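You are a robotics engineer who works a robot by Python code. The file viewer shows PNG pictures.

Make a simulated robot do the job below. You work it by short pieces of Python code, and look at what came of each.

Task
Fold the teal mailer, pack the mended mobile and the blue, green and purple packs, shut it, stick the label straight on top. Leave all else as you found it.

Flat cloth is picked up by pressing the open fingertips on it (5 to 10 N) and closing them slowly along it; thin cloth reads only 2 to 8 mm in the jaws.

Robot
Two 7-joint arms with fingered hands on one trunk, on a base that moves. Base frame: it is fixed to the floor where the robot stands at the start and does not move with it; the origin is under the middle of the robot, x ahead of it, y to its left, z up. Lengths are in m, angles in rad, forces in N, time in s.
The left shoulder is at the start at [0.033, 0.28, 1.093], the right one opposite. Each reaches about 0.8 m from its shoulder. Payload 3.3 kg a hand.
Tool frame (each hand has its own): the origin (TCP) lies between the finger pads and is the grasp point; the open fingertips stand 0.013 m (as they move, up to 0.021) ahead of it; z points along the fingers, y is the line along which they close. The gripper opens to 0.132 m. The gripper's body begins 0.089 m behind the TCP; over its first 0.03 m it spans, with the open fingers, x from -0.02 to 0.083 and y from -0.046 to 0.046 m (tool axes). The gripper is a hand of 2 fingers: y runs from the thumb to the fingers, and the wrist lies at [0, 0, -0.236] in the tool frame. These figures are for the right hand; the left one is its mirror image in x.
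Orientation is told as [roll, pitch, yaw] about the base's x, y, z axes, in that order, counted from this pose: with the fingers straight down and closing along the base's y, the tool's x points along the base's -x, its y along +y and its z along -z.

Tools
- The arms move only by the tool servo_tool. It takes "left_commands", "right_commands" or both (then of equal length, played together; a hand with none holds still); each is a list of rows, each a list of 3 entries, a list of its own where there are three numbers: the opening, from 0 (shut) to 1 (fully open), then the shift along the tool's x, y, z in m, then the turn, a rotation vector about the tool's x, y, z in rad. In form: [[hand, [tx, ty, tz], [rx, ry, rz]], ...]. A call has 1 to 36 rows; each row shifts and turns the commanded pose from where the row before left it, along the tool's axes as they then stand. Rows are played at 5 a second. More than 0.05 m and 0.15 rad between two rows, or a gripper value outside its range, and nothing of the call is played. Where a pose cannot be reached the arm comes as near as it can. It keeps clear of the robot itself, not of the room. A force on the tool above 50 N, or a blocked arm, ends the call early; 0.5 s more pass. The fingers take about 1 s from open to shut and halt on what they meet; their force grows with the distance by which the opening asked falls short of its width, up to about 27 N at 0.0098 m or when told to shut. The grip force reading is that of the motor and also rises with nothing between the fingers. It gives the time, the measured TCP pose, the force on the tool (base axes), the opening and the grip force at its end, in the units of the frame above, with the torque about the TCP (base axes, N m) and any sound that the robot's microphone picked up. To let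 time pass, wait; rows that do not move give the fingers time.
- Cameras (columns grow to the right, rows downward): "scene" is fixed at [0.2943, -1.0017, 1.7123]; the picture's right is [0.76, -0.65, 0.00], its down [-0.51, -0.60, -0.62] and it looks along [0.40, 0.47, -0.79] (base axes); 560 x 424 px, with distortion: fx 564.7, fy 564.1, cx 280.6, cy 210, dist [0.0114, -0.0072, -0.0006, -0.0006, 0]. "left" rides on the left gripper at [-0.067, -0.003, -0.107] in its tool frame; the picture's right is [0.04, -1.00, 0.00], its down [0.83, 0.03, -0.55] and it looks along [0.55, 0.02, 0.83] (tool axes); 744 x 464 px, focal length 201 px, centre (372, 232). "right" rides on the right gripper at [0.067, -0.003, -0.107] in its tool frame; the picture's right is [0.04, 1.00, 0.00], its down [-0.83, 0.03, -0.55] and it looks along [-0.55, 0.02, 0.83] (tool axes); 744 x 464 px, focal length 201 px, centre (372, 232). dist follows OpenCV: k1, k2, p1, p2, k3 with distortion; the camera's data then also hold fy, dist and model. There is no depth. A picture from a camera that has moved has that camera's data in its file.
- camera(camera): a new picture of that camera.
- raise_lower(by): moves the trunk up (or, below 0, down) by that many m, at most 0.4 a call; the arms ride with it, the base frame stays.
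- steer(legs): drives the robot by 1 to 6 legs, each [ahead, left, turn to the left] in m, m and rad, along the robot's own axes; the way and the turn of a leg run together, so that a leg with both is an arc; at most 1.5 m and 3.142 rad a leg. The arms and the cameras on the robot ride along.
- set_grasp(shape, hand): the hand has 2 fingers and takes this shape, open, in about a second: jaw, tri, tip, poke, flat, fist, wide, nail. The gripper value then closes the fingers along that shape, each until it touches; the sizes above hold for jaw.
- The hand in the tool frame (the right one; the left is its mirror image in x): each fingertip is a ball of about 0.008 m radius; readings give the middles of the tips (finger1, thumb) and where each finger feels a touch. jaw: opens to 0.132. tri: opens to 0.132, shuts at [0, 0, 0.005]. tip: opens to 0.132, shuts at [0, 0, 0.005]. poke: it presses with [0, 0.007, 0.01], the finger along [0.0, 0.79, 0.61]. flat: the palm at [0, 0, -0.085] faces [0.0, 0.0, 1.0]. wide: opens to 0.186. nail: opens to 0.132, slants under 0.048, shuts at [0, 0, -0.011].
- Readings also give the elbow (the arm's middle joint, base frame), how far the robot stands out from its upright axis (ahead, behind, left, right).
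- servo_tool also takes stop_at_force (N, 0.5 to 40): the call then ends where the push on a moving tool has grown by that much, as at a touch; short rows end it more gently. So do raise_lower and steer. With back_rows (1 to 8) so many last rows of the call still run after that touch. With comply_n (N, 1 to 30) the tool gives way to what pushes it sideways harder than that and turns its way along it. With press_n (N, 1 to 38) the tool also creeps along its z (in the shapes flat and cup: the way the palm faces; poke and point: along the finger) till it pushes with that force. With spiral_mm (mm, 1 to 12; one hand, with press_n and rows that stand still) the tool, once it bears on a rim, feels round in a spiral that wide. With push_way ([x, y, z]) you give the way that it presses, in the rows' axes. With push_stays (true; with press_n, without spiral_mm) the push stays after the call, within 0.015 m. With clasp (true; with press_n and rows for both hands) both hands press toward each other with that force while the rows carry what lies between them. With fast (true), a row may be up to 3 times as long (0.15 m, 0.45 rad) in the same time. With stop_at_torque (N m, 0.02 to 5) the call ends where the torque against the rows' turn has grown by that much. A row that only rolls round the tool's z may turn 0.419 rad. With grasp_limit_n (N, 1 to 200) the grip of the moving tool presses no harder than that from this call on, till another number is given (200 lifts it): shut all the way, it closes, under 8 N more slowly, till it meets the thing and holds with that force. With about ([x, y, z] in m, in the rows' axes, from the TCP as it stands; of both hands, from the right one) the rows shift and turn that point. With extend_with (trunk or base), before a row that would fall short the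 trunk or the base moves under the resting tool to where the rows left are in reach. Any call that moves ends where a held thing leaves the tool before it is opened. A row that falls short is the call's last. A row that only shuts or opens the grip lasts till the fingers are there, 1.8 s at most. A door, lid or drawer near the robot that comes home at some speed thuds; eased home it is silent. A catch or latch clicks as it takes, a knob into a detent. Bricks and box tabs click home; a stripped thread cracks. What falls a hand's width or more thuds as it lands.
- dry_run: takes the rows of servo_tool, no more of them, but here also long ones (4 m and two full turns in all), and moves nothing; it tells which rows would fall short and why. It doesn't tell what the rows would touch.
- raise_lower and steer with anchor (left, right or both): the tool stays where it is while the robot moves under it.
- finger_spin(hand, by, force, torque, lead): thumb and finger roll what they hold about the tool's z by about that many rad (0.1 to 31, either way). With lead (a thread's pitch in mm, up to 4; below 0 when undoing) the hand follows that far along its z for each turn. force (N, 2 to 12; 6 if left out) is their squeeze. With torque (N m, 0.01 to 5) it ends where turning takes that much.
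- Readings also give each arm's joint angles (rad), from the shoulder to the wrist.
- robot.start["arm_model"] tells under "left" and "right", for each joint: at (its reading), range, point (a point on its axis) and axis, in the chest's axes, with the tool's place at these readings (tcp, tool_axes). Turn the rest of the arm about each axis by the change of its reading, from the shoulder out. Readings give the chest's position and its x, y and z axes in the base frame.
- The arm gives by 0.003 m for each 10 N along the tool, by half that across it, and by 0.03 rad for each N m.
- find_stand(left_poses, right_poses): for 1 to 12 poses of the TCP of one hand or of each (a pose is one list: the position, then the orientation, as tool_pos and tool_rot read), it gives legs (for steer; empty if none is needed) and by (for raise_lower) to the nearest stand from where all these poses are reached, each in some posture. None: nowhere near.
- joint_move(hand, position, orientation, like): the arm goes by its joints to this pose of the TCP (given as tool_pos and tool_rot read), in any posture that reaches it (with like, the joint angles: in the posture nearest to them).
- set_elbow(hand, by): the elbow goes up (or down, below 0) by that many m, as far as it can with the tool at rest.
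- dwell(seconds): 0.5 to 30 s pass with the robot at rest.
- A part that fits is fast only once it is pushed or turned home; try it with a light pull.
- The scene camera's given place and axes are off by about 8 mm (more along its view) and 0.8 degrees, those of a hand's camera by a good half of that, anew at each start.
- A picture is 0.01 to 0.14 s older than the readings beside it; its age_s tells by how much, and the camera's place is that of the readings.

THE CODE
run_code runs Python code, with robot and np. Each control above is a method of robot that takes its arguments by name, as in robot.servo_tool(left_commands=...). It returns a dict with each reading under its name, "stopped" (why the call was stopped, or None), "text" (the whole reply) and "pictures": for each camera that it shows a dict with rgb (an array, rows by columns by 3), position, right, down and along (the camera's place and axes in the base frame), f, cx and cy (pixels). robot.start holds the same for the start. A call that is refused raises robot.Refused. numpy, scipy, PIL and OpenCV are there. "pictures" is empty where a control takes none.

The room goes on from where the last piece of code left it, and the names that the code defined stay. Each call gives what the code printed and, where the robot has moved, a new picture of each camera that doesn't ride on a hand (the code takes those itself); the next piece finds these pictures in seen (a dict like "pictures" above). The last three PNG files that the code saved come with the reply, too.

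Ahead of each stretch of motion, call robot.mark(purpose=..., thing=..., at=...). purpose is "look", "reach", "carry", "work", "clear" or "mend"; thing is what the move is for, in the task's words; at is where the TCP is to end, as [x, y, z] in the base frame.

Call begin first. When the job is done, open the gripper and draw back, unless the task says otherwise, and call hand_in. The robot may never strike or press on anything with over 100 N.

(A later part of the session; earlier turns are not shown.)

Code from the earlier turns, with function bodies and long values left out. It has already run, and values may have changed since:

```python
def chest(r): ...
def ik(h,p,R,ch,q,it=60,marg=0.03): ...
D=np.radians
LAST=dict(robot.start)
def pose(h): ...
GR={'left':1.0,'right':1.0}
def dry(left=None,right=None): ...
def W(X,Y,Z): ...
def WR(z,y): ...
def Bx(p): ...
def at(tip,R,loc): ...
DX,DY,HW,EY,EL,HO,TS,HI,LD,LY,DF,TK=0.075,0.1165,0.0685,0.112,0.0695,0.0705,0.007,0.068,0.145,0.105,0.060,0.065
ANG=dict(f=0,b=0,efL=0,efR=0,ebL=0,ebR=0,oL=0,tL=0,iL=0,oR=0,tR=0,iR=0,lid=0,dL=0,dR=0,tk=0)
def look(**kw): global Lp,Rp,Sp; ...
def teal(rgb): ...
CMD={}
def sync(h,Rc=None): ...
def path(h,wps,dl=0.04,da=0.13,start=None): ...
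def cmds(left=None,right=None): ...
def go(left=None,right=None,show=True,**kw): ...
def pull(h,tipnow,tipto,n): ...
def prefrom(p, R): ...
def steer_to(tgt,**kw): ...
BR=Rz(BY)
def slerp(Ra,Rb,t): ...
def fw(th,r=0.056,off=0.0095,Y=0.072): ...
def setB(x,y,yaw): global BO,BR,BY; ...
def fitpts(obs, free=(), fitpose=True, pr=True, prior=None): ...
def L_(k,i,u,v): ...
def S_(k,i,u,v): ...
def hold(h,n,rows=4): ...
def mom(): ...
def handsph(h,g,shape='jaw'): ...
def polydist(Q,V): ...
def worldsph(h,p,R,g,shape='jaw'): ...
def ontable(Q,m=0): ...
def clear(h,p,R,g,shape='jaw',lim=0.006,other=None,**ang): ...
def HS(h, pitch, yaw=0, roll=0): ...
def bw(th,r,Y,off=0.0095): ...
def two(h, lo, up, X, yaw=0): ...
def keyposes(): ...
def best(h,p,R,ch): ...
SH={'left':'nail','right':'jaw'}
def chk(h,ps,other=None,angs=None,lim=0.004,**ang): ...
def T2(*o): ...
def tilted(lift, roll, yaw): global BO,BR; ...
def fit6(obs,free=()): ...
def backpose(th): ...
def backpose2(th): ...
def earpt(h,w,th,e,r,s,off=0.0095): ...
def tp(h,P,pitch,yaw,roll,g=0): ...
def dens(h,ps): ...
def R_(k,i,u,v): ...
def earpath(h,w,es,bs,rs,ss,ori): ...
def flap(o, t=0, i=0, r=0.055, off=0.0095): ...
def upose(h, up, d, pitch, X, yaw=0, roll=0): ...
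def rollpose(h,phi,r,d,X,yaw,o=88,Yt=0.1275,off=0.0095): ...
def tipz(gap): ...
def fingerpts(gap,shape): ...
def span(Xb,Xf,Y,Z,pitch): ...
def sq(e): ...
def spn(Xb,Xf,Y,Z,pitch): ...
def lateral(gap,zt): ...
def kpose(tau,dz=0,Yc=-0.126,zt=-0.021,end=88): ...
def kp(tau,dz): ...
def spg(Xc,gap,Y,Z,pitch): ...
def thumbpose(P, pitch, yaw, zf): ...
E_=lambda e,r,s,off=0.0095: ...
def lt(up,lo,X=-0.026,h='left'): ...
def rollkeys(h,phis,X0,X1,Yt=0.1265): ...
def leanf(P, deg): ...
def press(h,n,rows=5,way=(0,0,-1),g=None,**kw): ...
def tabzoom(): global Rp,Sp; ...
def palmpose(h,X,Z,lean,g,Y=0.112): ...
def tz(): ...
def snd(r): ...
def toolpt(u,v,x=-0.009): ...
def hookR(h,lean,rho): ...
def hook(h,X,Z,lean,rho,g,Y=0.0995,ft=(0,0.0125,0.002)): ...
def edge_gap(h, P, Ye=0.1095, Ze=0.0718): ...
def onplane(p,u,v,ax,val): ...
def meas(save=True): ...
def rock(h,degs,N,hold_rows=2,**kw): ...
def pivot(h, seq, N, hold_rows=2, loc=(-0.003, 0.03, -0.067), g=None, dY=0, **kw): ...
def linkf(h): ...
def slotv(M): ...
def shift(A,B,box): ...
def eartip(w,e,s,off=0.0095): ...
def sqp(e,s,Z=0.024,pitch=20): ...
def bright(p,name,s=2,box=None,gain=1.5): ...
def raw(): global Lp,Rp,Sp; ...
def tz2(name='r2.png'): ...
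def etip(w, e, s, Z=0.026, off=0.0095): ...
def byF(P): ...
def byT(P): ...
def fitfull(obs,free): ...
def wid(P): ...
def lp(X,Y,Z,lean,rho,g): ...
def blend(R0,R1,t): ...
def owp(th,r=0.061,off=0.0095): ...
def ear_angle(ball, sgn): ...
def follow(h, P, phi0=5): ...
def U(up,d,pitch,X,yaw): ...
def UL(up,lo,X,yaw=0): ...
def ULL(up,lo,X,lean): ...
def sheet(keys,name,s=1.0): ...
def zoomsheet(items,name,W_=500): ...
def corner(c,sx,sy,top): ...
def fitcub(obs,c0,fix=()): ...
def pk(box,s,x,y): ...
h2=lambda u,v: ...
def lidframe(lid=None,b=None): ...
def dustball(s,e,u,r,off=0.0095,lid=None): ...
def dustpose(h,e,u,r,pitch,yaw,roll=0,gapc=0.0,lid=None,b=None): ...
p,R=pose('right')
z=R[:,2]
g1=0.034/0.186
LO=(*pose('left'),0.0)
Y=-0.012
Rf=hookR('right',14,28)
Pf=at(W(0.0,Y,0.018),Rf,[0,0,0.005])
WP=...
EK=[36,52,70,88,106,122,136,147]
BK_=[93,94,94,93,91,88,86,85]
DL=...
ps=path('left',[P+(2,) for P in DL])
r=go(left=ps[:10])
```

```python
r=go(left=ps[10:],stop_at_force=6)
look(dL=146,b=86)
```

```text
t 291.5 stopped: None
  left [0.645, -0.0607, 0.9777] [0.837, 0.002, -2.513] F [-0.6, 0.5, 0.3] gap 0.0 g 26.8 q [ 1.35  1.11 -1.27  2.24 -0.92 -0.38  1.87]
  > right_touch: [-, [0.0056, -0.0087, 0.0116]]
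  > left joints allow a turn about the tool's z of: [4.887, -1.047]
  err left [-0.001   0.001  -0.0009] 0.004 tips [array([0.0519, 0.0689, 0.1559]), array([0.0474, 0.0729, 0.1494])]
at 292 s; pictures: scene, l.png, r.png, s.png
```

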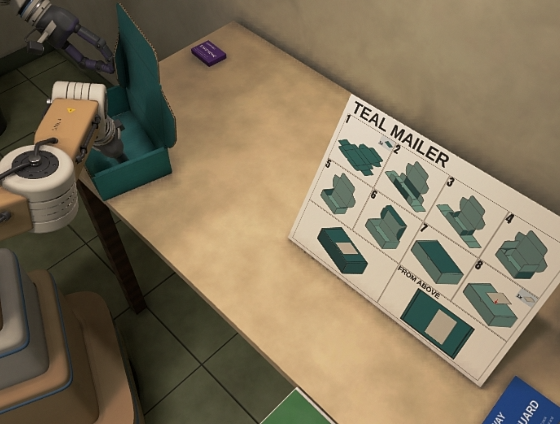

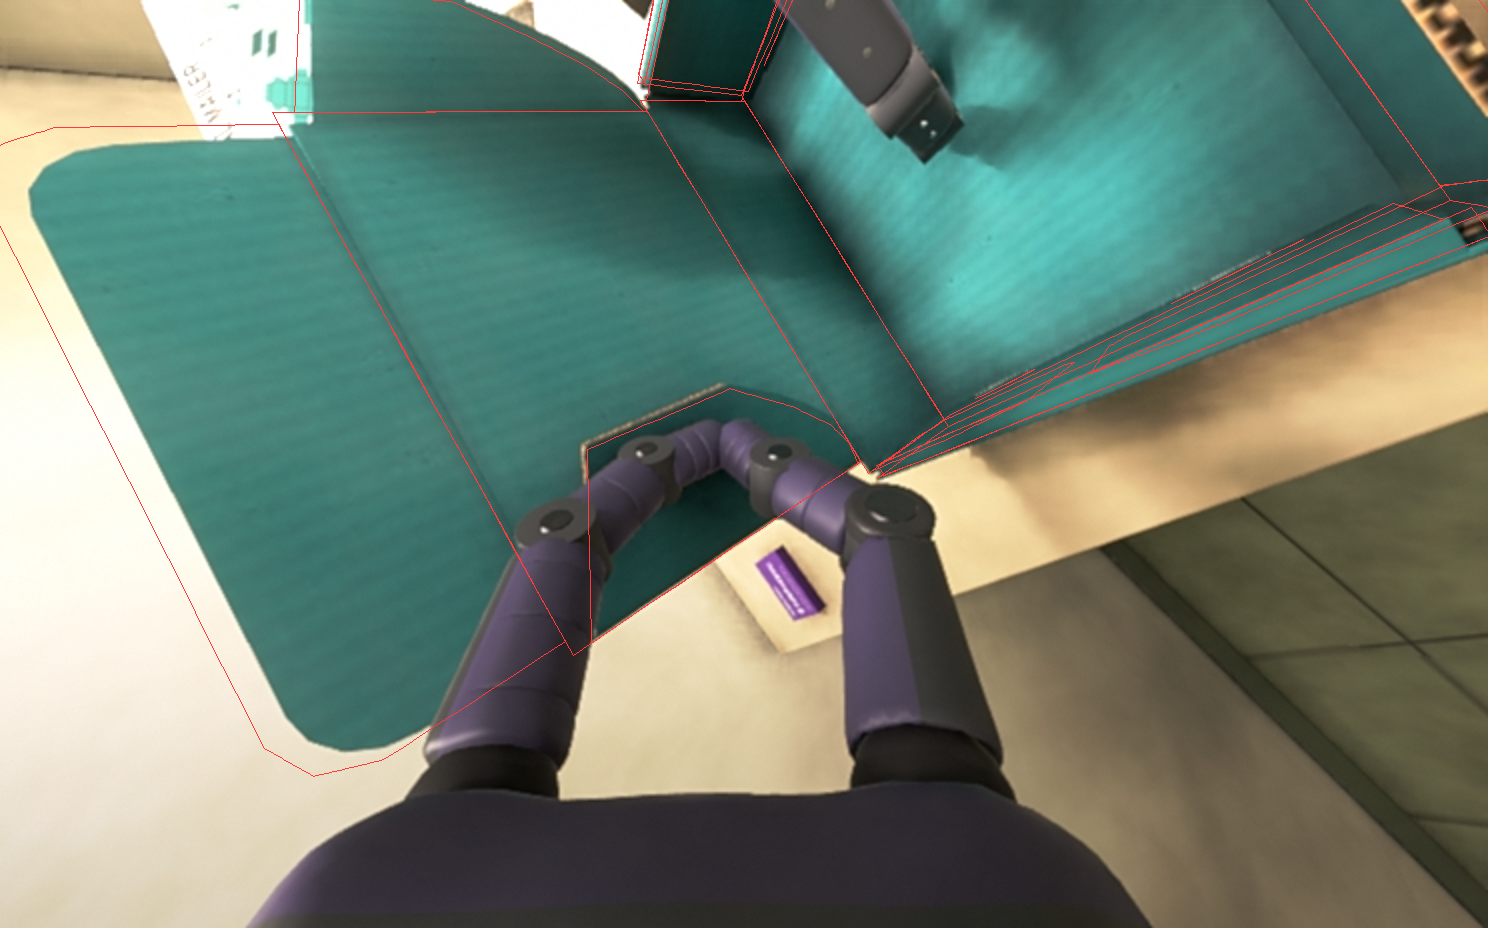

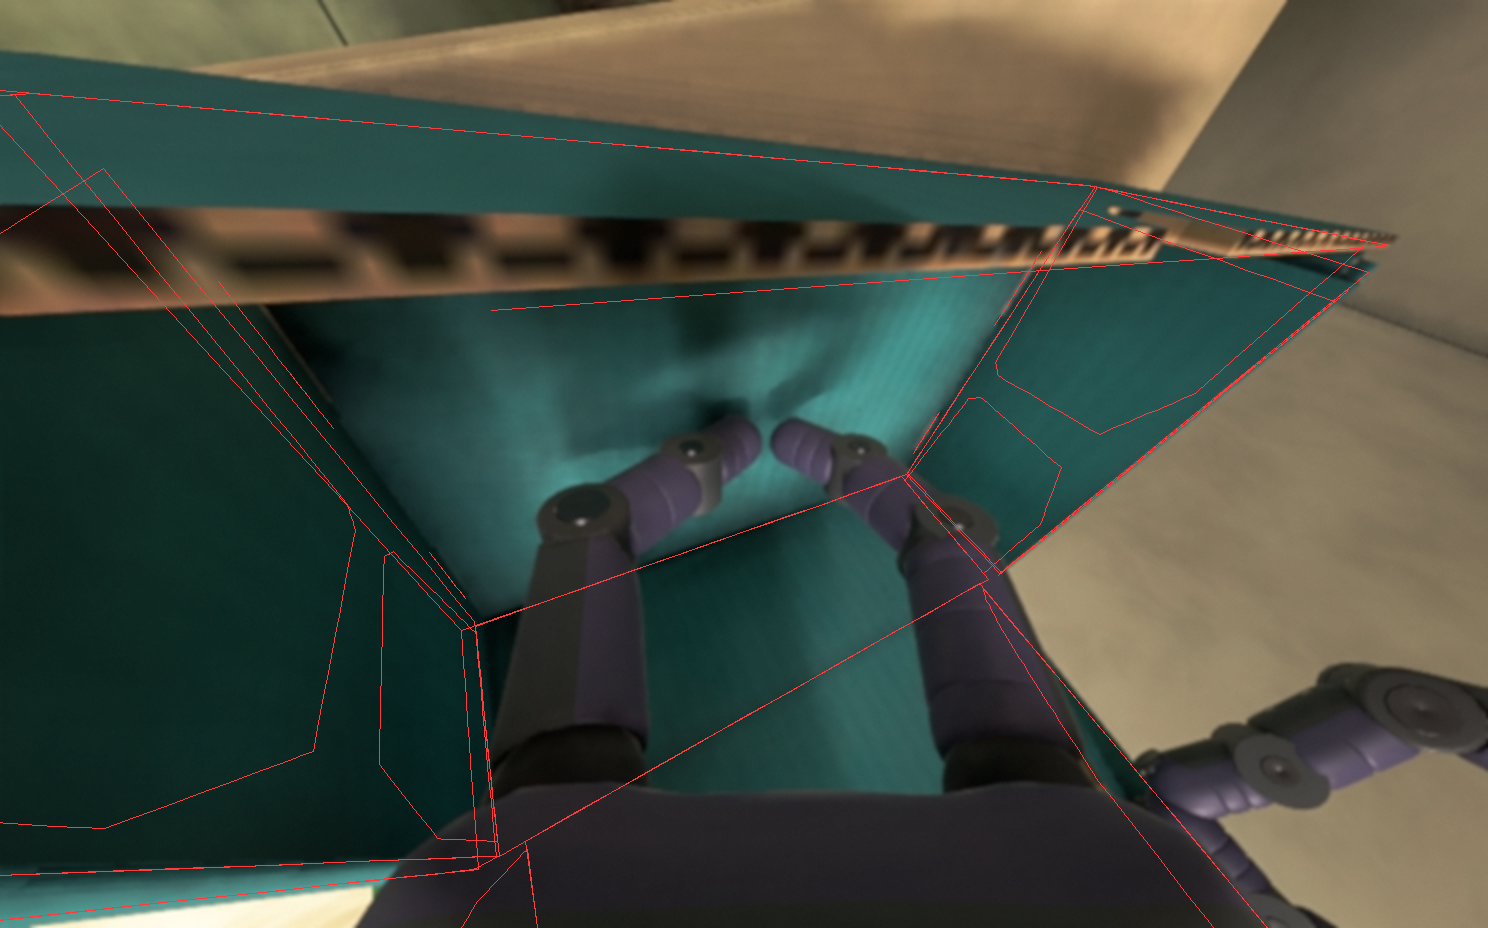

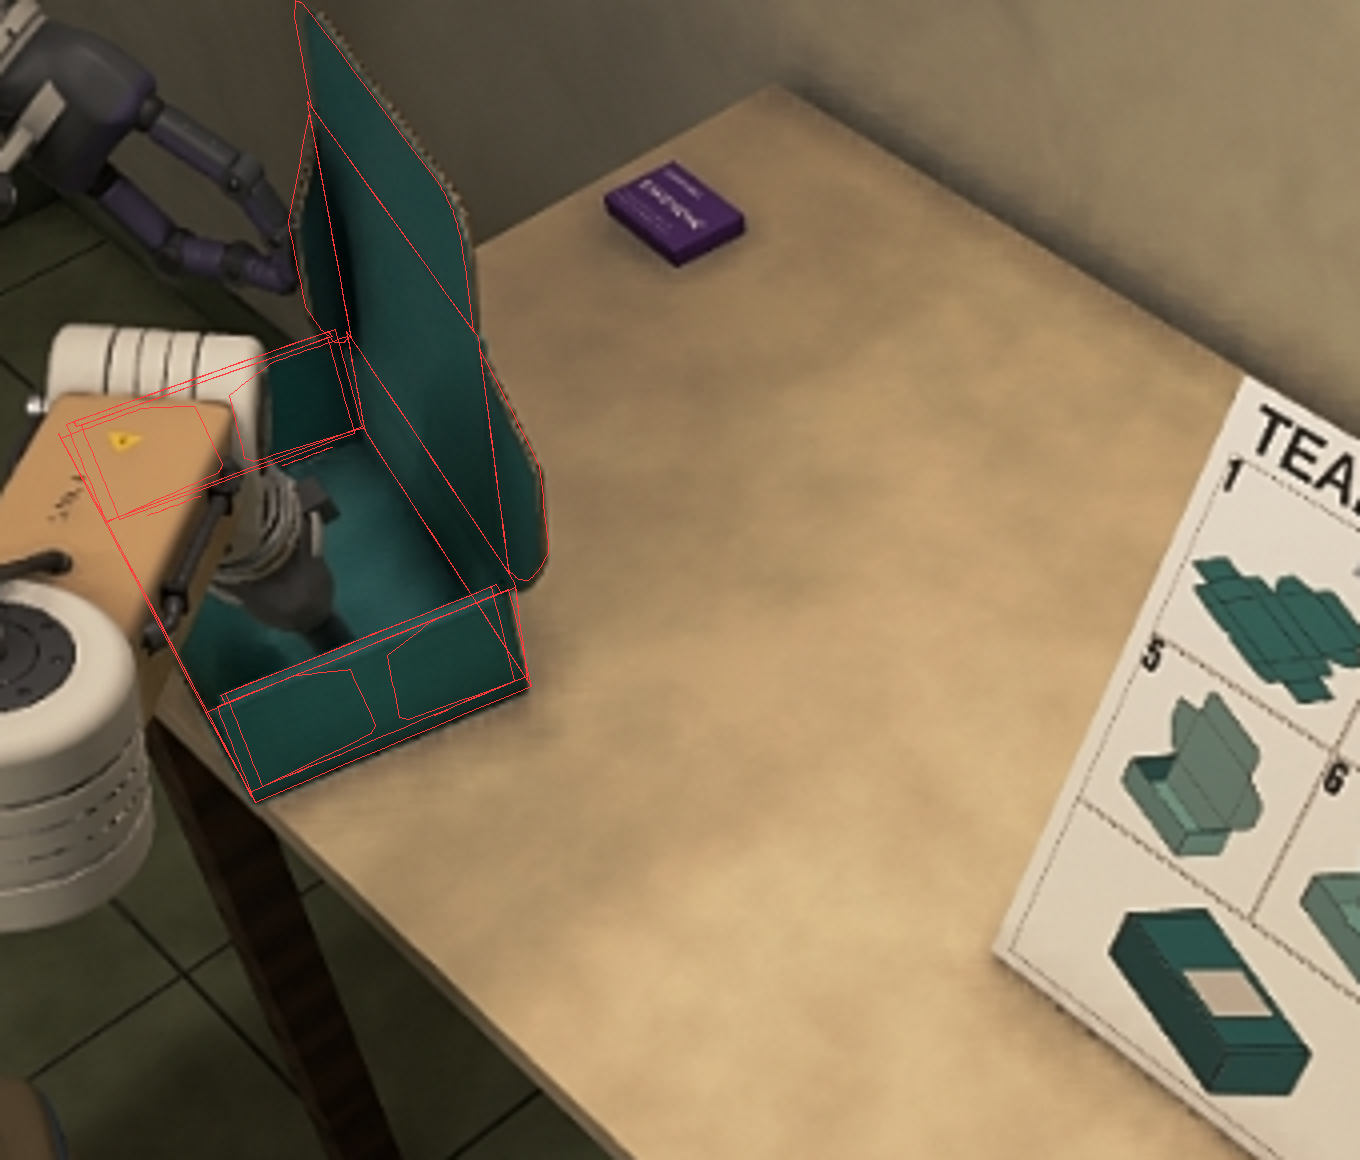

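```python
BKP=[dustpose('left',e,0.080,r_,43,yw,2,b=86) for e,r_,yw in [(128,0.05,42),(108,0.052,38),(88,0.055,34),(72,0.06,30)]]
robot.mark(purpose="clear",thing="teal mailer: left dust flap",at=list(map(float,BKP[-1][0])))
r=go(left=path('left',[P+(1,) for P in BKP]))
look(dL=85,b=86)
```

```text
t 293.3 stopped: None
  left [0.639, 0.0068, 0.9785] [0.818, -0.026, -2.754] F [-0.4, 0.2, 0.2] gap 0.0 g 26.7 q [ 1.3   1.35 -1.23  2.09 -0.84  0.11  1.47]
  > right_touch: [-, [0.0045, -0.009, 0.0131]]
  > left joints allow a turn about the tool's z of: [4.363, -1.571]
  err left [ 0.0001  0.0012 -0.0009] 0.002 tips [array([0.034 , 0.1335, 0.1565]), array([0.0305, 0.1384, 0.1502])]
at 293 s; pictures: scene, l.png, r.png, s.png
```

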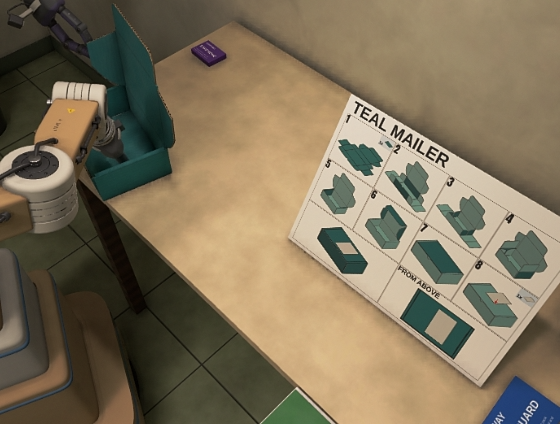

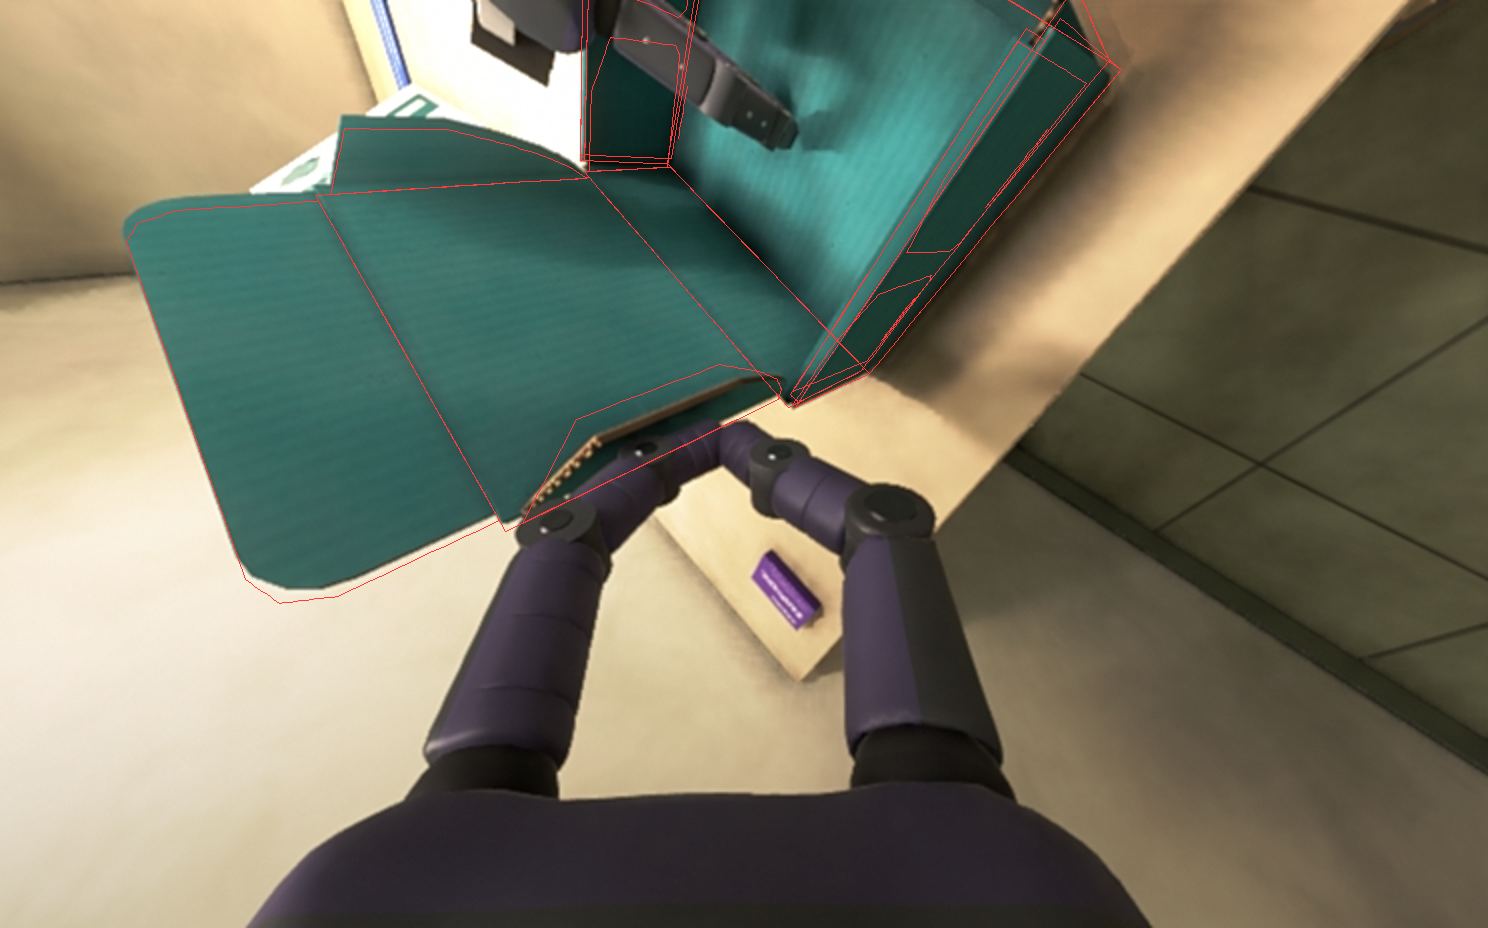

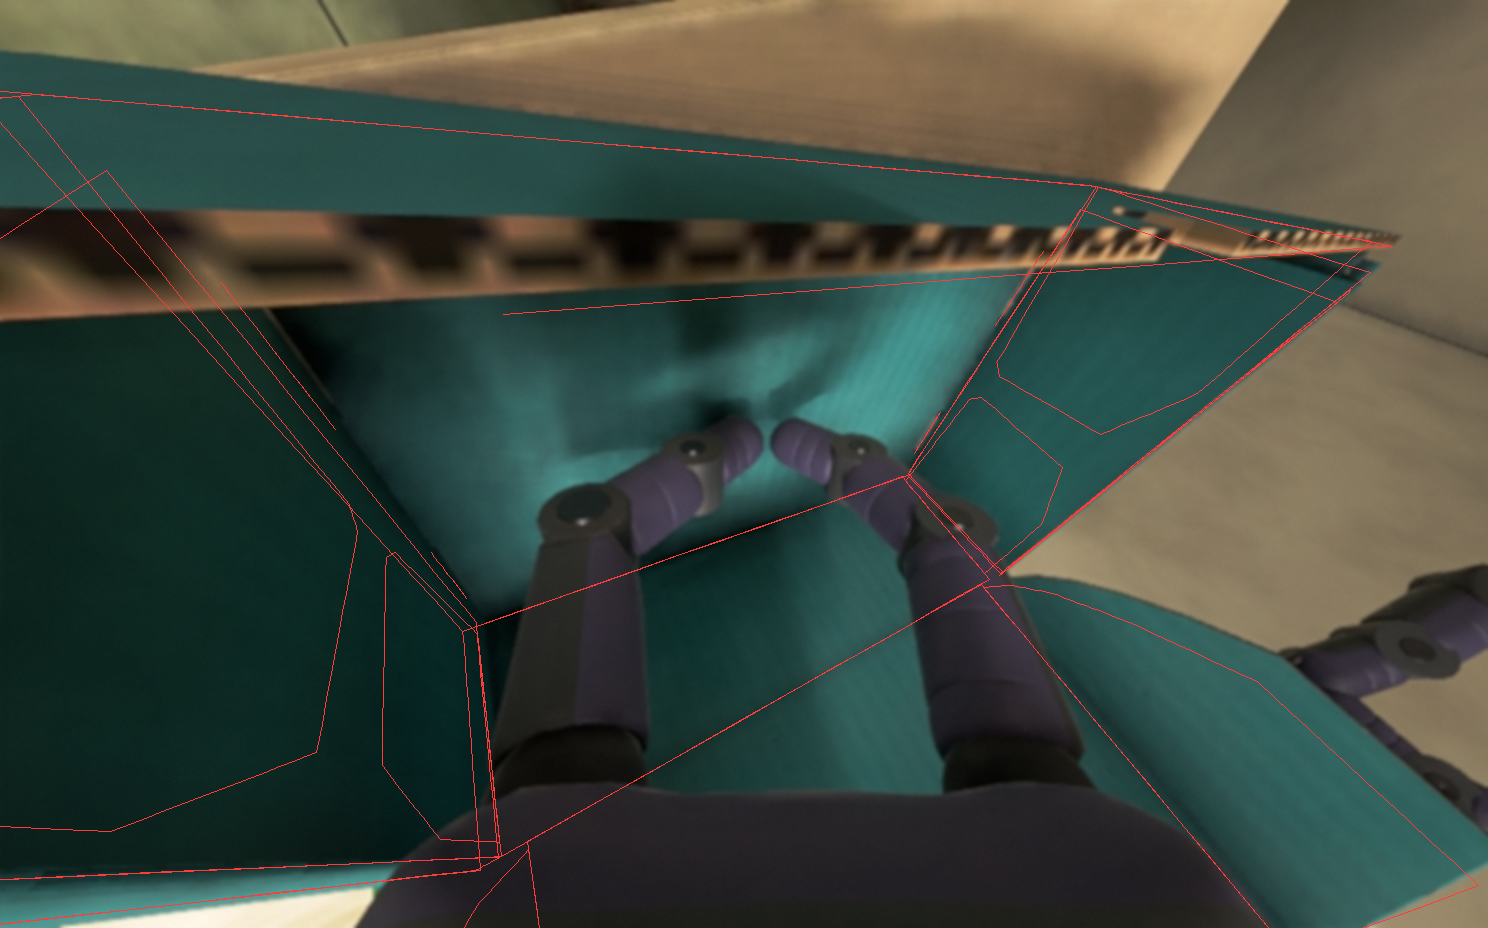

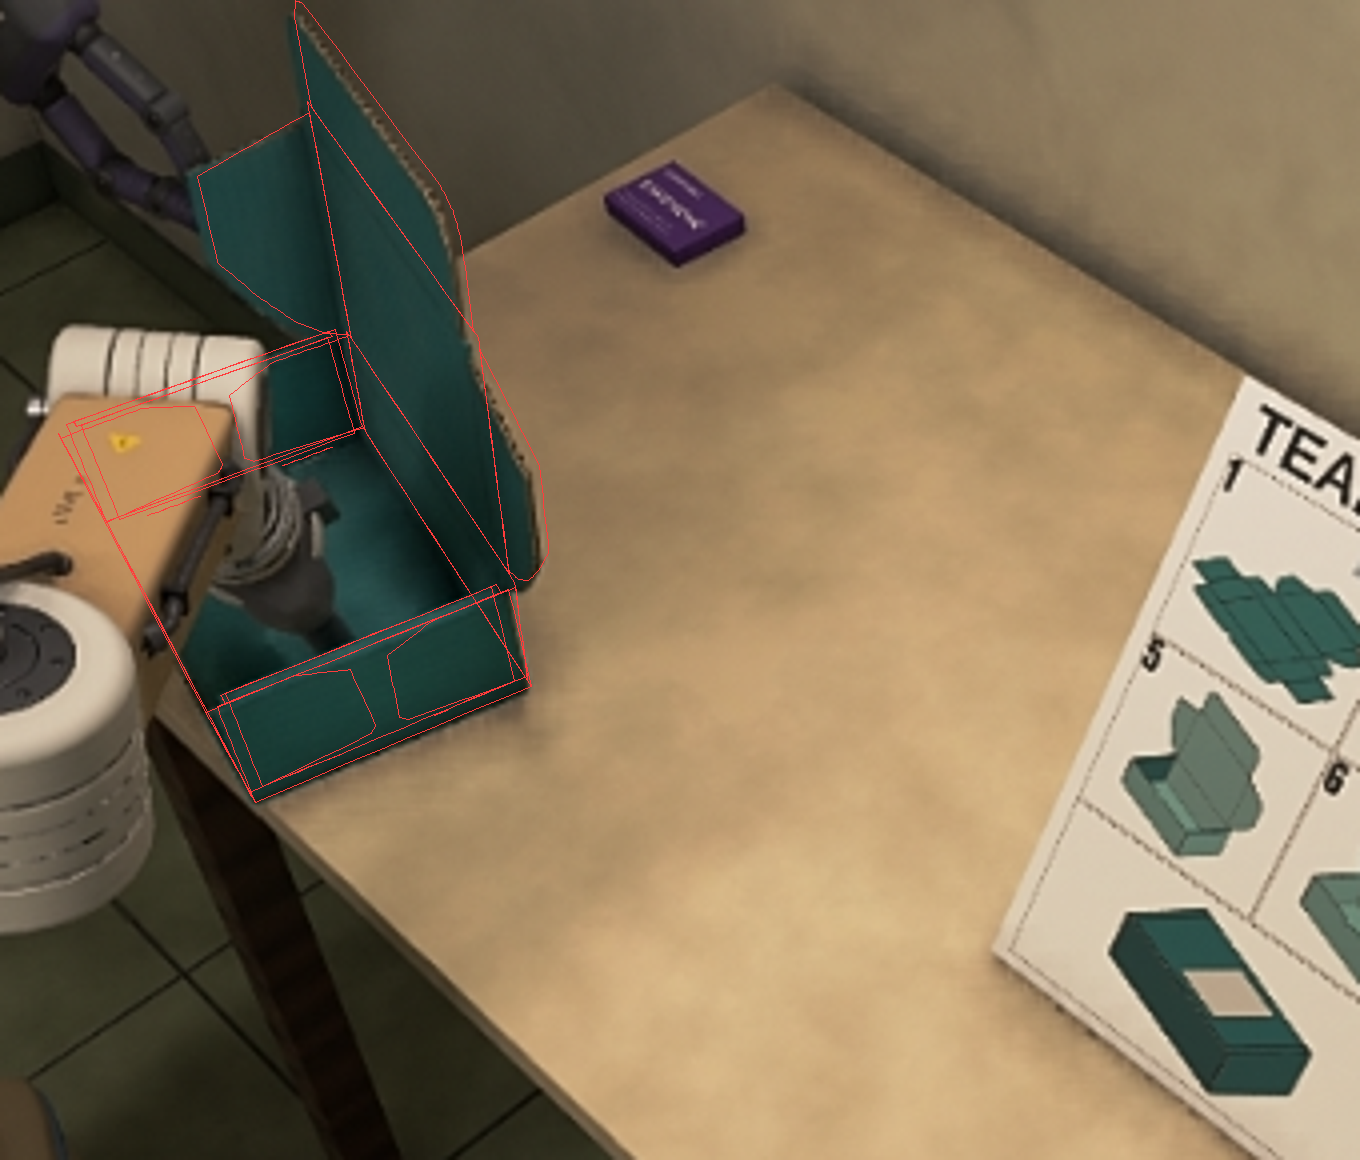

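```python
ANG.update(lid=-3,b=85)
OV=[dustpose('left',e,0.080,r_,42,yw,0,b=85) for e,r_,yw in [(95,0.052,35),(120,0.05,42),(143,0.05,47),(154,0.05,50),(163,0.05,52)]]
print([np.round(Bx(P[0]),3) for P in OV]); RO=worldsph('right',*pose('right'),0.02,'wide')
for P,e in zip(OV,[95,120,143,154,163]): print(clear('left',*P,'jaw',0.005,RO,dL=e))
dry(left=path('left',[P+(1,) for P in OV]))
robot.mark(purpose="work",thing="teal mailer: left dust flap",at=list(map(float,OV[-1][0])))
r=go(left=path('left',[P+(1,) for P in OV[:3]]))
r=go(left=path('left',[P+(1,) for P in OV[3:]]),stop_at_force=4)
look(dL=160,b=85,lid=-3)
```

```text
[array([0.038, 0.116, 0.16 ]), array([0.041, 0.093, 0.16 ]), array([0.05 , 0.075, 0.158]), array([0.057, 0.068, 0.157]), array([0.064, 0.063, 0.156])]
dL:Ftip0
dL:Ftip0
dL:Ftip0
dL:Ftip0
dL:Ftip0
DRY 5 every row is in reach
left fingertips at the last pose, as now bent (base frame): [[0.664, -0.078, 0.978], [0.659, -0.073, 0.972]]
t 294.6 stopped: None
  left [0.6497, -0.0584, 0.9801] [0.831, 0.002, -2.482] F [-0.5, 1.2, 0.3] gap 0.0 g 26.8 q [ 1.39  1.1  -1.3   2.24 -0.93 -0.39  1.92]
  > right_touch: [-, [0.0055, -0.0089, 0.0127]]
  > left joints allow a turn about the tool's z of: [4.887, -1.047]
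  err left [ 0.0013  0.0011 -0.0003] 0.007 tips [array([0.0563, 0.072 , 0.1582]), array([0.0517, 0.0759, 0.1518])]
t 296.2 stopped: None
  left [0.6607, -0.0737, 0.976] [0.835, 0.001, -2.395] F [-0.5, -0.7, -0.3] gap 0.0 g 26.8 q [ 1.4   1.   -1.32  2.22 -0.99 -0.51  2.05]
  > right_touch: [-, [0.0051, -0.0095, 0.0138]]
  > left joints allow a turn about the tool's z of: [5.061, -0.873]
  err left [ 0.0008 -0.0002 -0.0025] 0.003 tips [array([0.0699, 0.0591, 0.1542]), array([0.065 , 0.0626, 0.1477])]
at 296 s; pictures: scene, l.png, r.png, s.png
```

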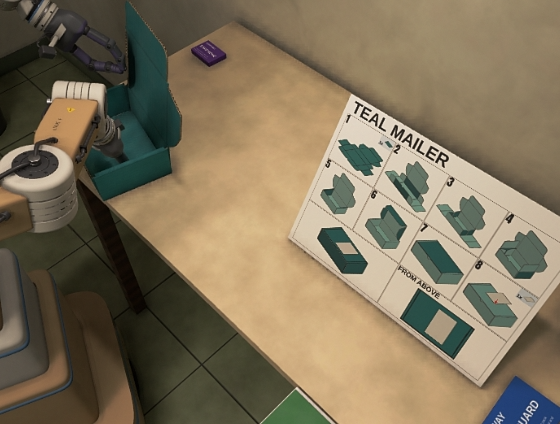

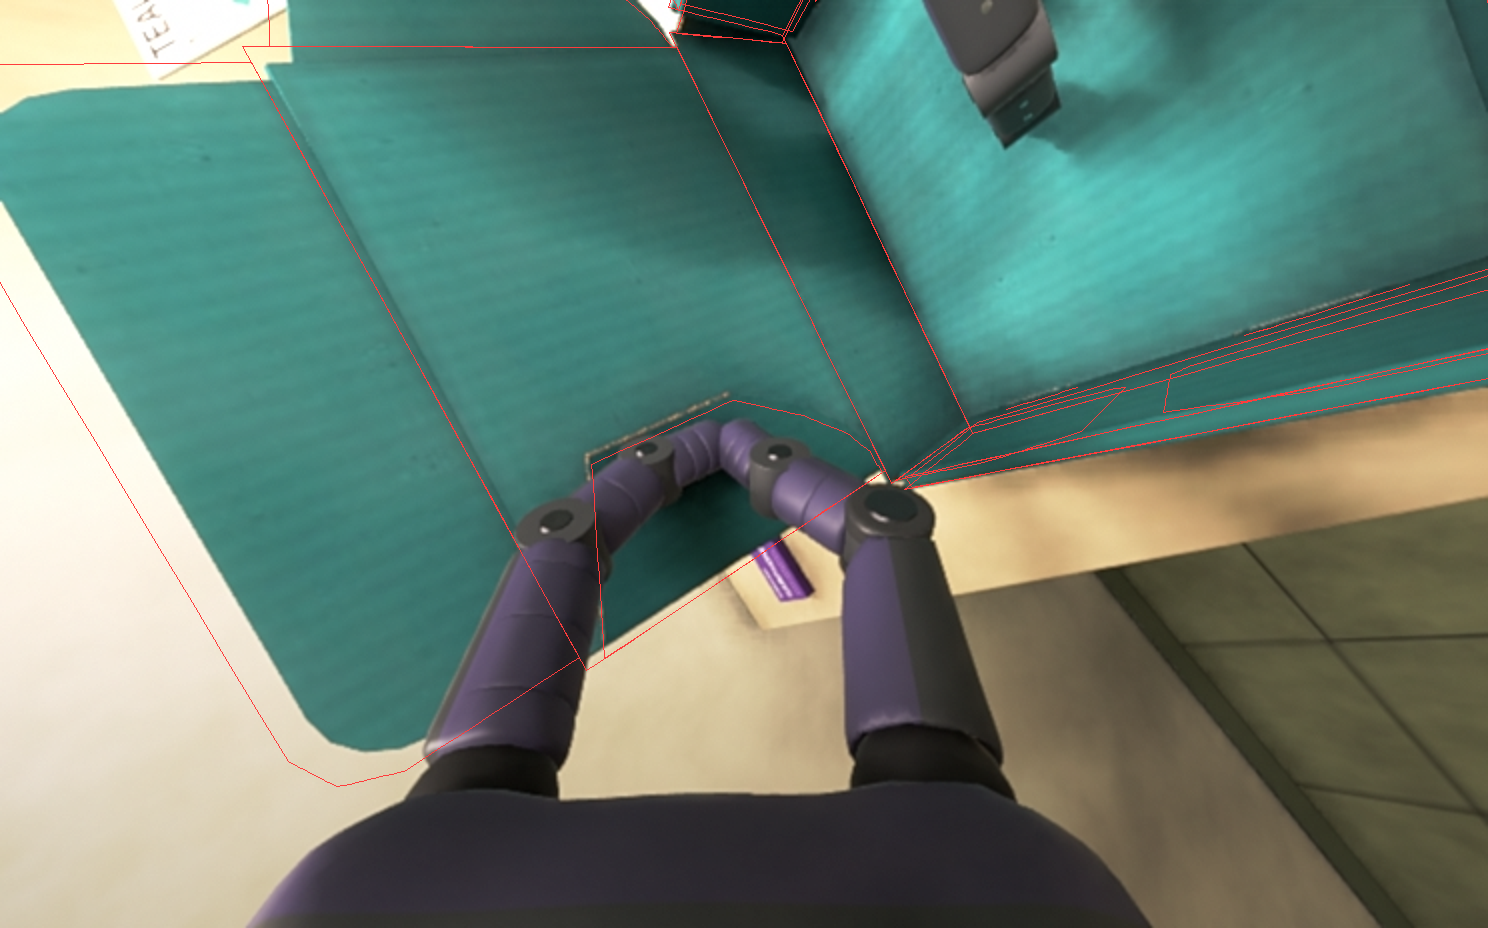

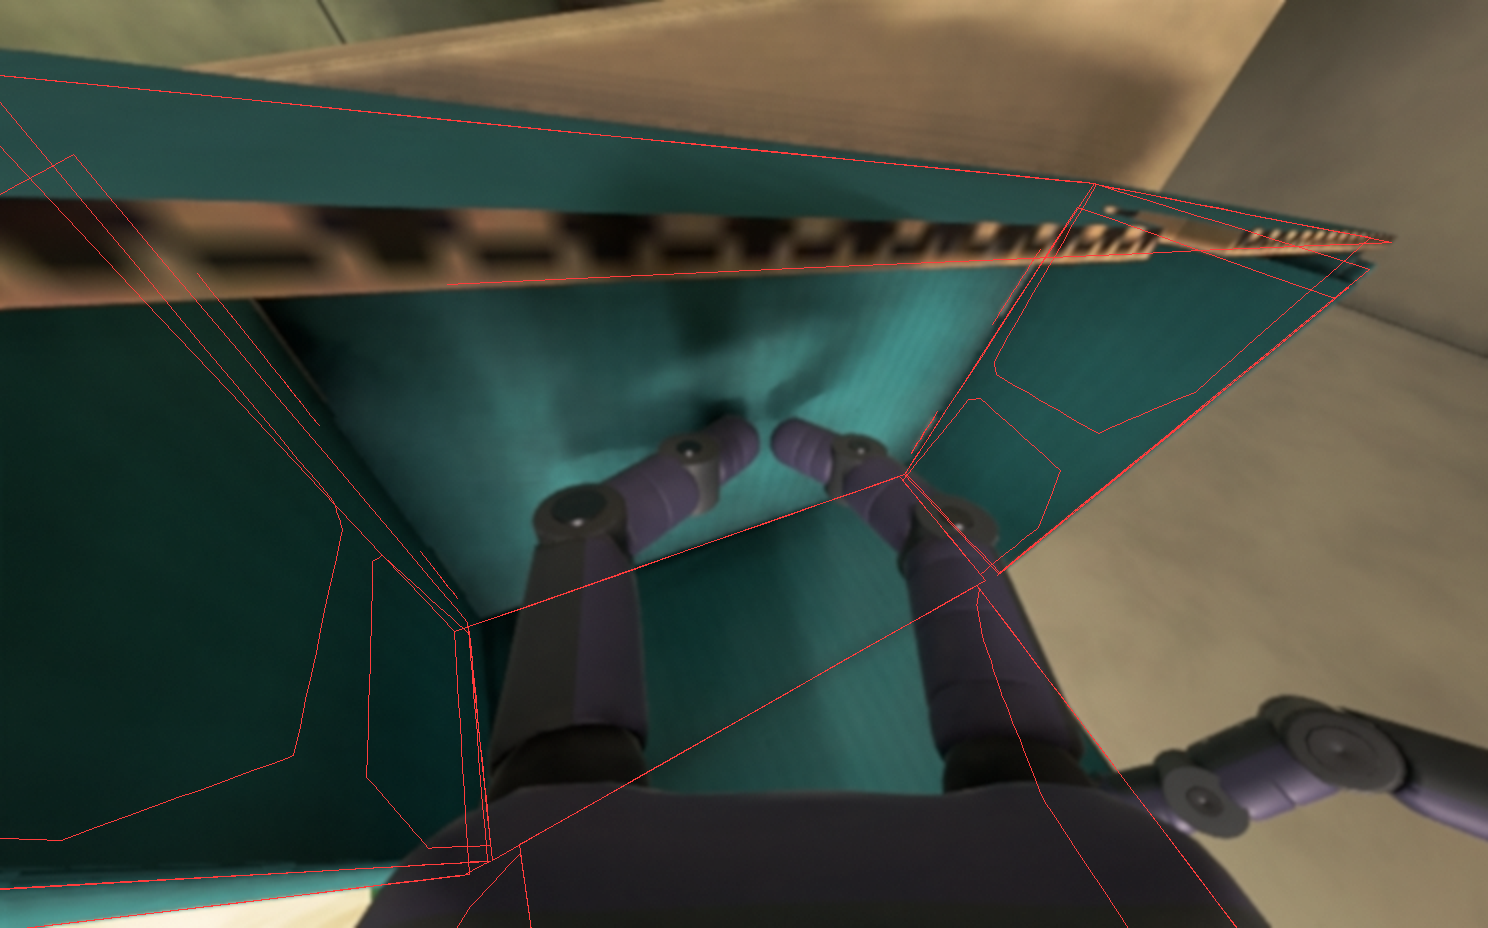

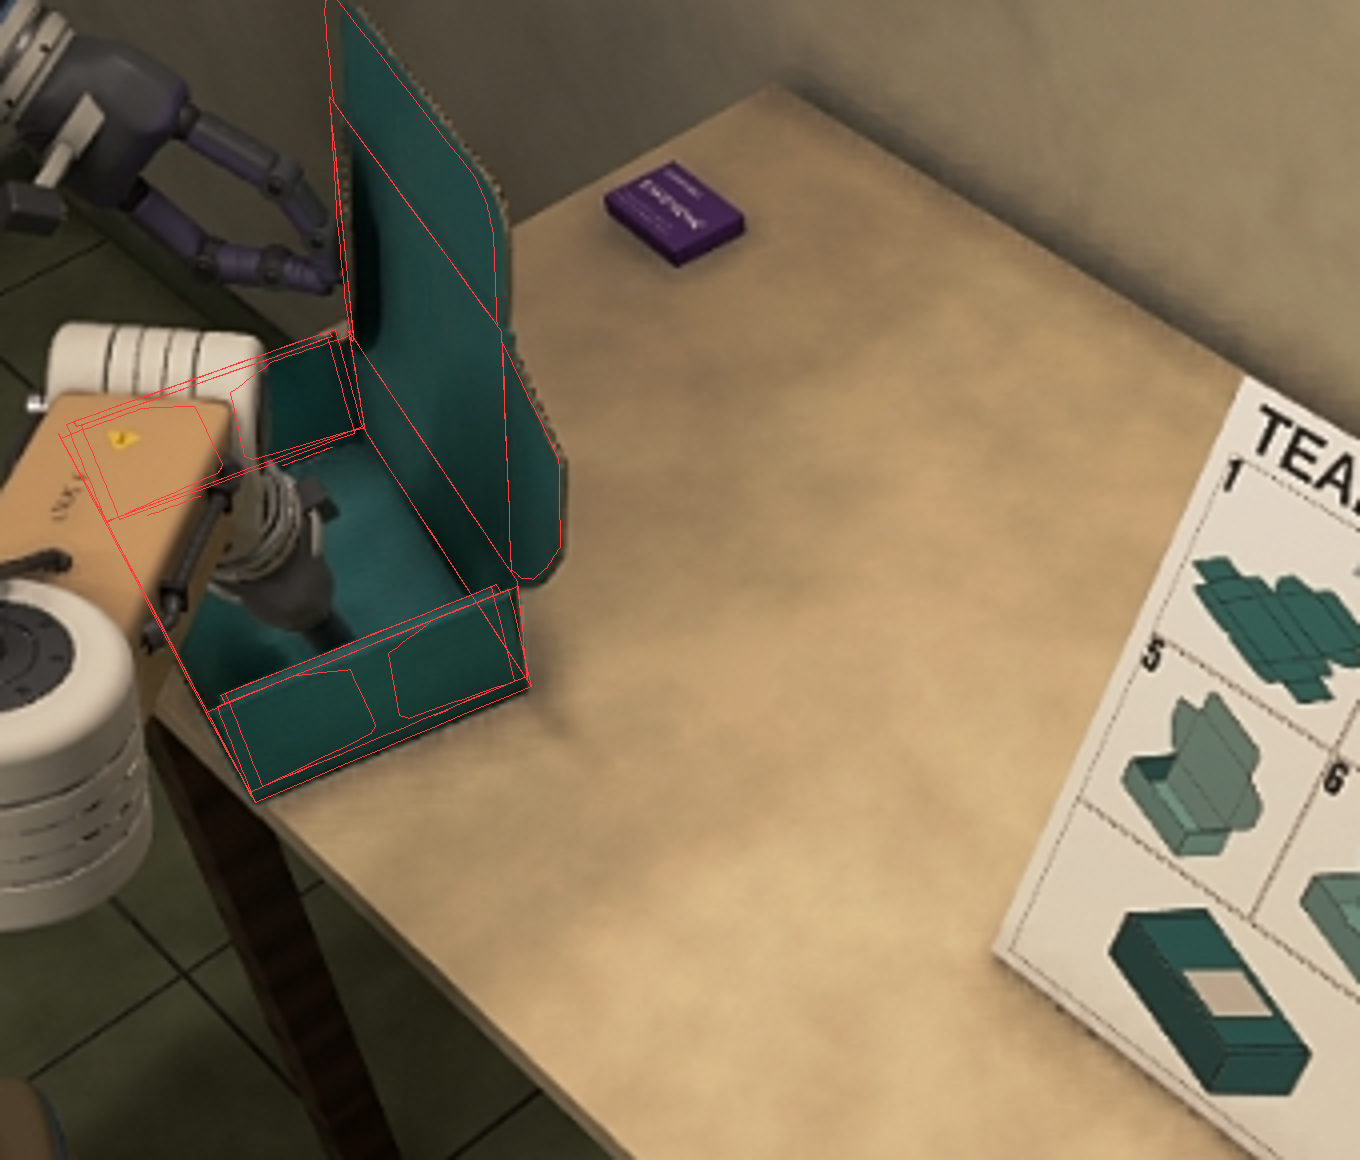

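```python
ANG.update(lid=-1,b=85,dL=88)
def two(h,A,B,zd,ztip=0.005):
    # finger ball A, thumb ball B (box frame), wanted pointing way zd
    A=np.array(A,float);B=np.array(B,float); v=A-B; d=np.linalg.norm(v); y=v/d; z=np.array(zd,float); z=z-y*(z@y); z/=np.linalg.norm(z)
    R=WR(z,y); gap=max(0,d-0.016)
    return at(W(*((A+B)/2)),R,[0,0,ztip]),R,float(gap/(0.186 if SH[h]=='wide' else 0.132))
def tuckpose(phi,yaw,pitch,Yt=-0.090,r=0.046,gT=0,gF=0,ut=0.127,dY=0):
    o,u2,n2=lidframe(); c=o+LD*u2; t=D(ANG['b']+ANG['lid']+phi); u3=np.array([np.cos(t),0,np.sin(t)]); n3=np.array([-np.sin(t),0,np.cos(t)])
    B=o+ut*u2+(0.0085+gT)*n2; A=c+r*u3-(0.0105+gF)*n3
    z=np.array([np.cos(D(pitch))*np.sin(D(yaw)),np.cos(D(pitch))*np.cos(D(yaw)),-np.sin(D(pitch))])
    B[1]=Yt+dY; A[1]=B[1]-((A-B)[0]*z[0]+(A-B)[2]*z[2])/z[1]
    return two('right',A,B,z)
TP=[0,15,32,50,68,85]; TK_=[tuckpose(ph,np.interp(ph,[0,85],[14,40]),np.interp(ph,[0,85],[14,10])) for ph in TP]
T0=tuckpose(0,14,14,gT=0.007,gF=0.008); T1=tuckpose(0,14,14,gT=0.009,gF=0.010,dY=-0.035)
Rl=hookR('left',14,22); Pl=at(W(-0.003,0.028,0.017),Rl,[0,0,0.005]); LO=worldsph('left',Pl,Rl,0.03)
ch=chest(LAST); q=np.array(LAST['right_joint angles'])
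for ph,P in zip([0,0]+TP,[T1,T0]+TK_):
    q,er=ik('right',P[0],P[1],ch,q); print(ph,np.round(Bx(P[0]),3),round(P[2]*0.186,3),round(er,4),np.round(q,2),clear('right',*P,'wide',0.006,LO,tk=ph))
p,R=pose('right'); sync('right'); RT=T1[1]; gT=T1[2]
WR_=[(p+np.array([0,0,0.03])+BR@np.array([0,-0.008,0]),R,0.04,1),(W(0.0,-0.045,0.085),blend(R,RT,0.12),0.08,1),(W(0.005,-0.07,0.122),blend(R,RT,0.28),0.12,1),(W(0.015,-0.098,0.155),blend(R,RT,0.44),0.16,1),(W(0.03,-0.122,0.185),blend(R,RT,0.6),0.2,1),(W(0.048,-0.136,0.21),blend(R,RT,0.75),0.24,1),(W(0.068,-0.138,0.228),blend(R,RT,0.9),0.28,1),(T1[0],RT,gT,3)]
pr=path('right',WR_)
BKP=[dustpose('left',e,0.080,r_,43,yw,2,b=85) for e,r_,yw in [(145,0.05,48),(122,0.051,43),(100,0.054,38),(84,0.06,34)]]
Rk=BKP[-1][1]
WL_=[P+(1,) for P in BKP]+[(W(0.005,0.118,0.145),blend(Rk,Rl,0.2),0.0,1),(W(-0.008,0.09,0.125),blend(Rk,Rl,0.42),0.0,1),(W(-0.01,0.062,0.098),blend(Rk,Rl,0.64),0.01,1),(W(-0.008,0.045,0.066),blend(Rk,Rl,0.85),0.02,1),(W(-0.006,0.034,0.038),Rl,0.03,1),(Pl,Rl,0.03,2)]
pl=path('left',WL_)
pr=[(CMD['right'][0],CMD['right'][1],GR['right'])]*2+pr
print(len(pl),len(pr)); chk('left',pl[3:],other=pr[3:],lim=0.006); chk('right',pr,lim=0.006); dry(left=pl,right=pr)
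```

```text
0 [ 0.098 -0.128  0.229] 0.059 0.0 [ 1.3   0.3  -1.03  1.01 -0.88  0.53  1.41] 
0 [ 0.098 -0.092  0.229] 0.057 0.0001 [ 1.29  0.23 -1.05  1.01 -0.83  0.47  1.39] 
0 [ 0.098 -0.09   0.229] 0.051 0.0 [ 1.3   0.24 -1.1   1.04 -0.78  0.48  1.23] lid:Ttip-1 dR:Tdist4 tk:Fdist-2
15 [ 0.091 -0.089  0.231] 0.05 0.0001 [ 1.23  0.32 -1.08  1.25 -0.69  0.32  1.13] lid:Ttip-0 dR:Tdist4 tk:Fdist-2
32 [ 0.084 -0.087  0.23 ] 0.049 0.0001 [ 1.17  0.37 -1.09  1.44 -0.57  0.15  0.99] lid:Ttip-0 dR:Tdist4 tk:Fmid-1
50 [ 0.077 -0.084  0.227] 0.047 0.0001 [ 1.13  0.41 -1.14  1.59 -0.45 -0.02  0.78] lid:Ttip-0 dR:Tdist4 tk:Fmid1
68 [ 0.07  -0.08   0.222] 0.045 0.0001 [ 1.11  0.43 -1.21  1.71 -0.33 -0.19  0.53] lid:Ttip-1 dR:Tdist4 tk:Ftip2
85 [ 0.066 -0.076  0.216] 0.045 0.0001 [ 1.09  0.43 -1.28  1.79 -0.2  -0.35  0.25] lid:Ttip-1 dR:Tdist4 tk:Ftip2
15 18
   left 0 dL:Ftip4
   left 1 dL:Ftip3
   left 8 tL:Tmid3 iL:Tmid3
   left 9 tL:Tprox6 iL:Tprox6
   left 11 base:Ttip4
   right 0 base:Ttip-8 f:cam-2 table:Ttip-5
   right 1 base:Ttip-8 f:cam-2 table:Ttip-5
   right 3 tR:Tmid6 iR:Tmid6
DRY 18 every row is in reach
left fingertips at the last pose, as now bent (base frame): [[0.586, -0.101, 0.84], [0.588, -0.093, 0.837]]
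right fingertips at the last pose, as now bent (base frame): [[0.672, -0.263, 1.058], [0.66, -0.264, 1.043]]
at 296 s; pictures: scene
```

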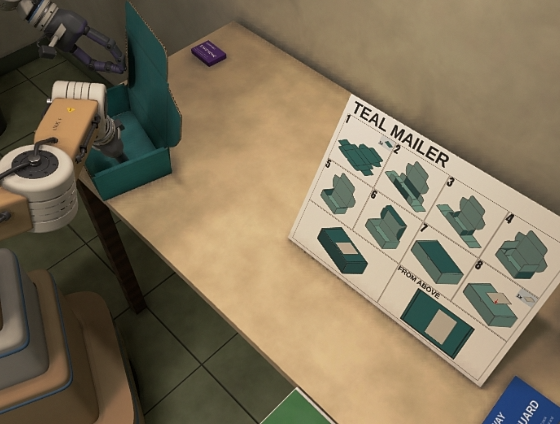

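```python
robot.mark(purpose="clear",thing="teal mailer: left dust flap",at=list(map(float,BKP[-1][0])))
r=go(left=path('left',WL_[:4]),show=False)
Pl=at(W(-0.003,0.022,0.017),Rl,[0,0,0.005])
WL2=[(W(0.005,0.118,0.148),blend(Rk,Rl,0.18),0.0,2),(W(-0.008,0.09,0.135),blend(Rk,Rl,0.42),0.0,2),(W(-0.01,0.056,0.108),blend(Rk,Rl,0.66),0.01,2),(W(-0.008,0.034,0.074),blend(Rk,Rl,0.88),0.02,2),(W(-0.006,0.026,0.042),Rl,0.03,1),(Pl,Rl,0.03,2)]
pl=path('left',WL2); sync('right'); pr=path('right',WR_)
chk('left',pl,other=pr,lim=0.005)
robot.mark(purpose="reach",thing="teal mailer: tuck flap (left hand holds the floor)",at=list(map(float,T1[0])))
r=go(left=pl,right=pr); print(sync('right'))
look(dL=88,b=85,lid=-1)
```

```text
left 0 dL:Ftip3
   left 10 base:Ttip4
t 301.8 stopped: None
  left [0.5863, -0.1013, 0.8425] [0.381, 0.238, 2.978] F [0.2, 0.8, 0.5] gap 0.0038 g 0.1 q [ 1.32  0.73 -1.49  1.98 -1.11 -0.36  1.21]
  right [0.6641, -0.2663, 1.0506] [1.273, 0.585, -0.572] F [-0.6, 0.2, -0.3] gap 0.0576 g 0.1 q [ 1.3   0.31 -1.04  1.05 -0.87  0.5   1.44]
  > left joints allow a turn about the tool's z of: [4.363, -1.92]
  > right joints allow a turn about the tool's z of: [2.094, -5.585]
  err left [-0.0004 -0.     -0.0011] 0.008 tips [array([-0.0047,  0.0132,  0.0196]), array([-0.0027,  0.0306,  0.0113])]
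  err right [ 0.0006  0.0008 -0.0009] 0.006 tips [array([ 0.1217, -0.1197,  0.2563]), array([ 0.0772, -0.1248,  0.1967])]
[-0.0002 -0.0005  0.0014]
at 302 s; pictures: scene, l.png, r.png, s.png
```

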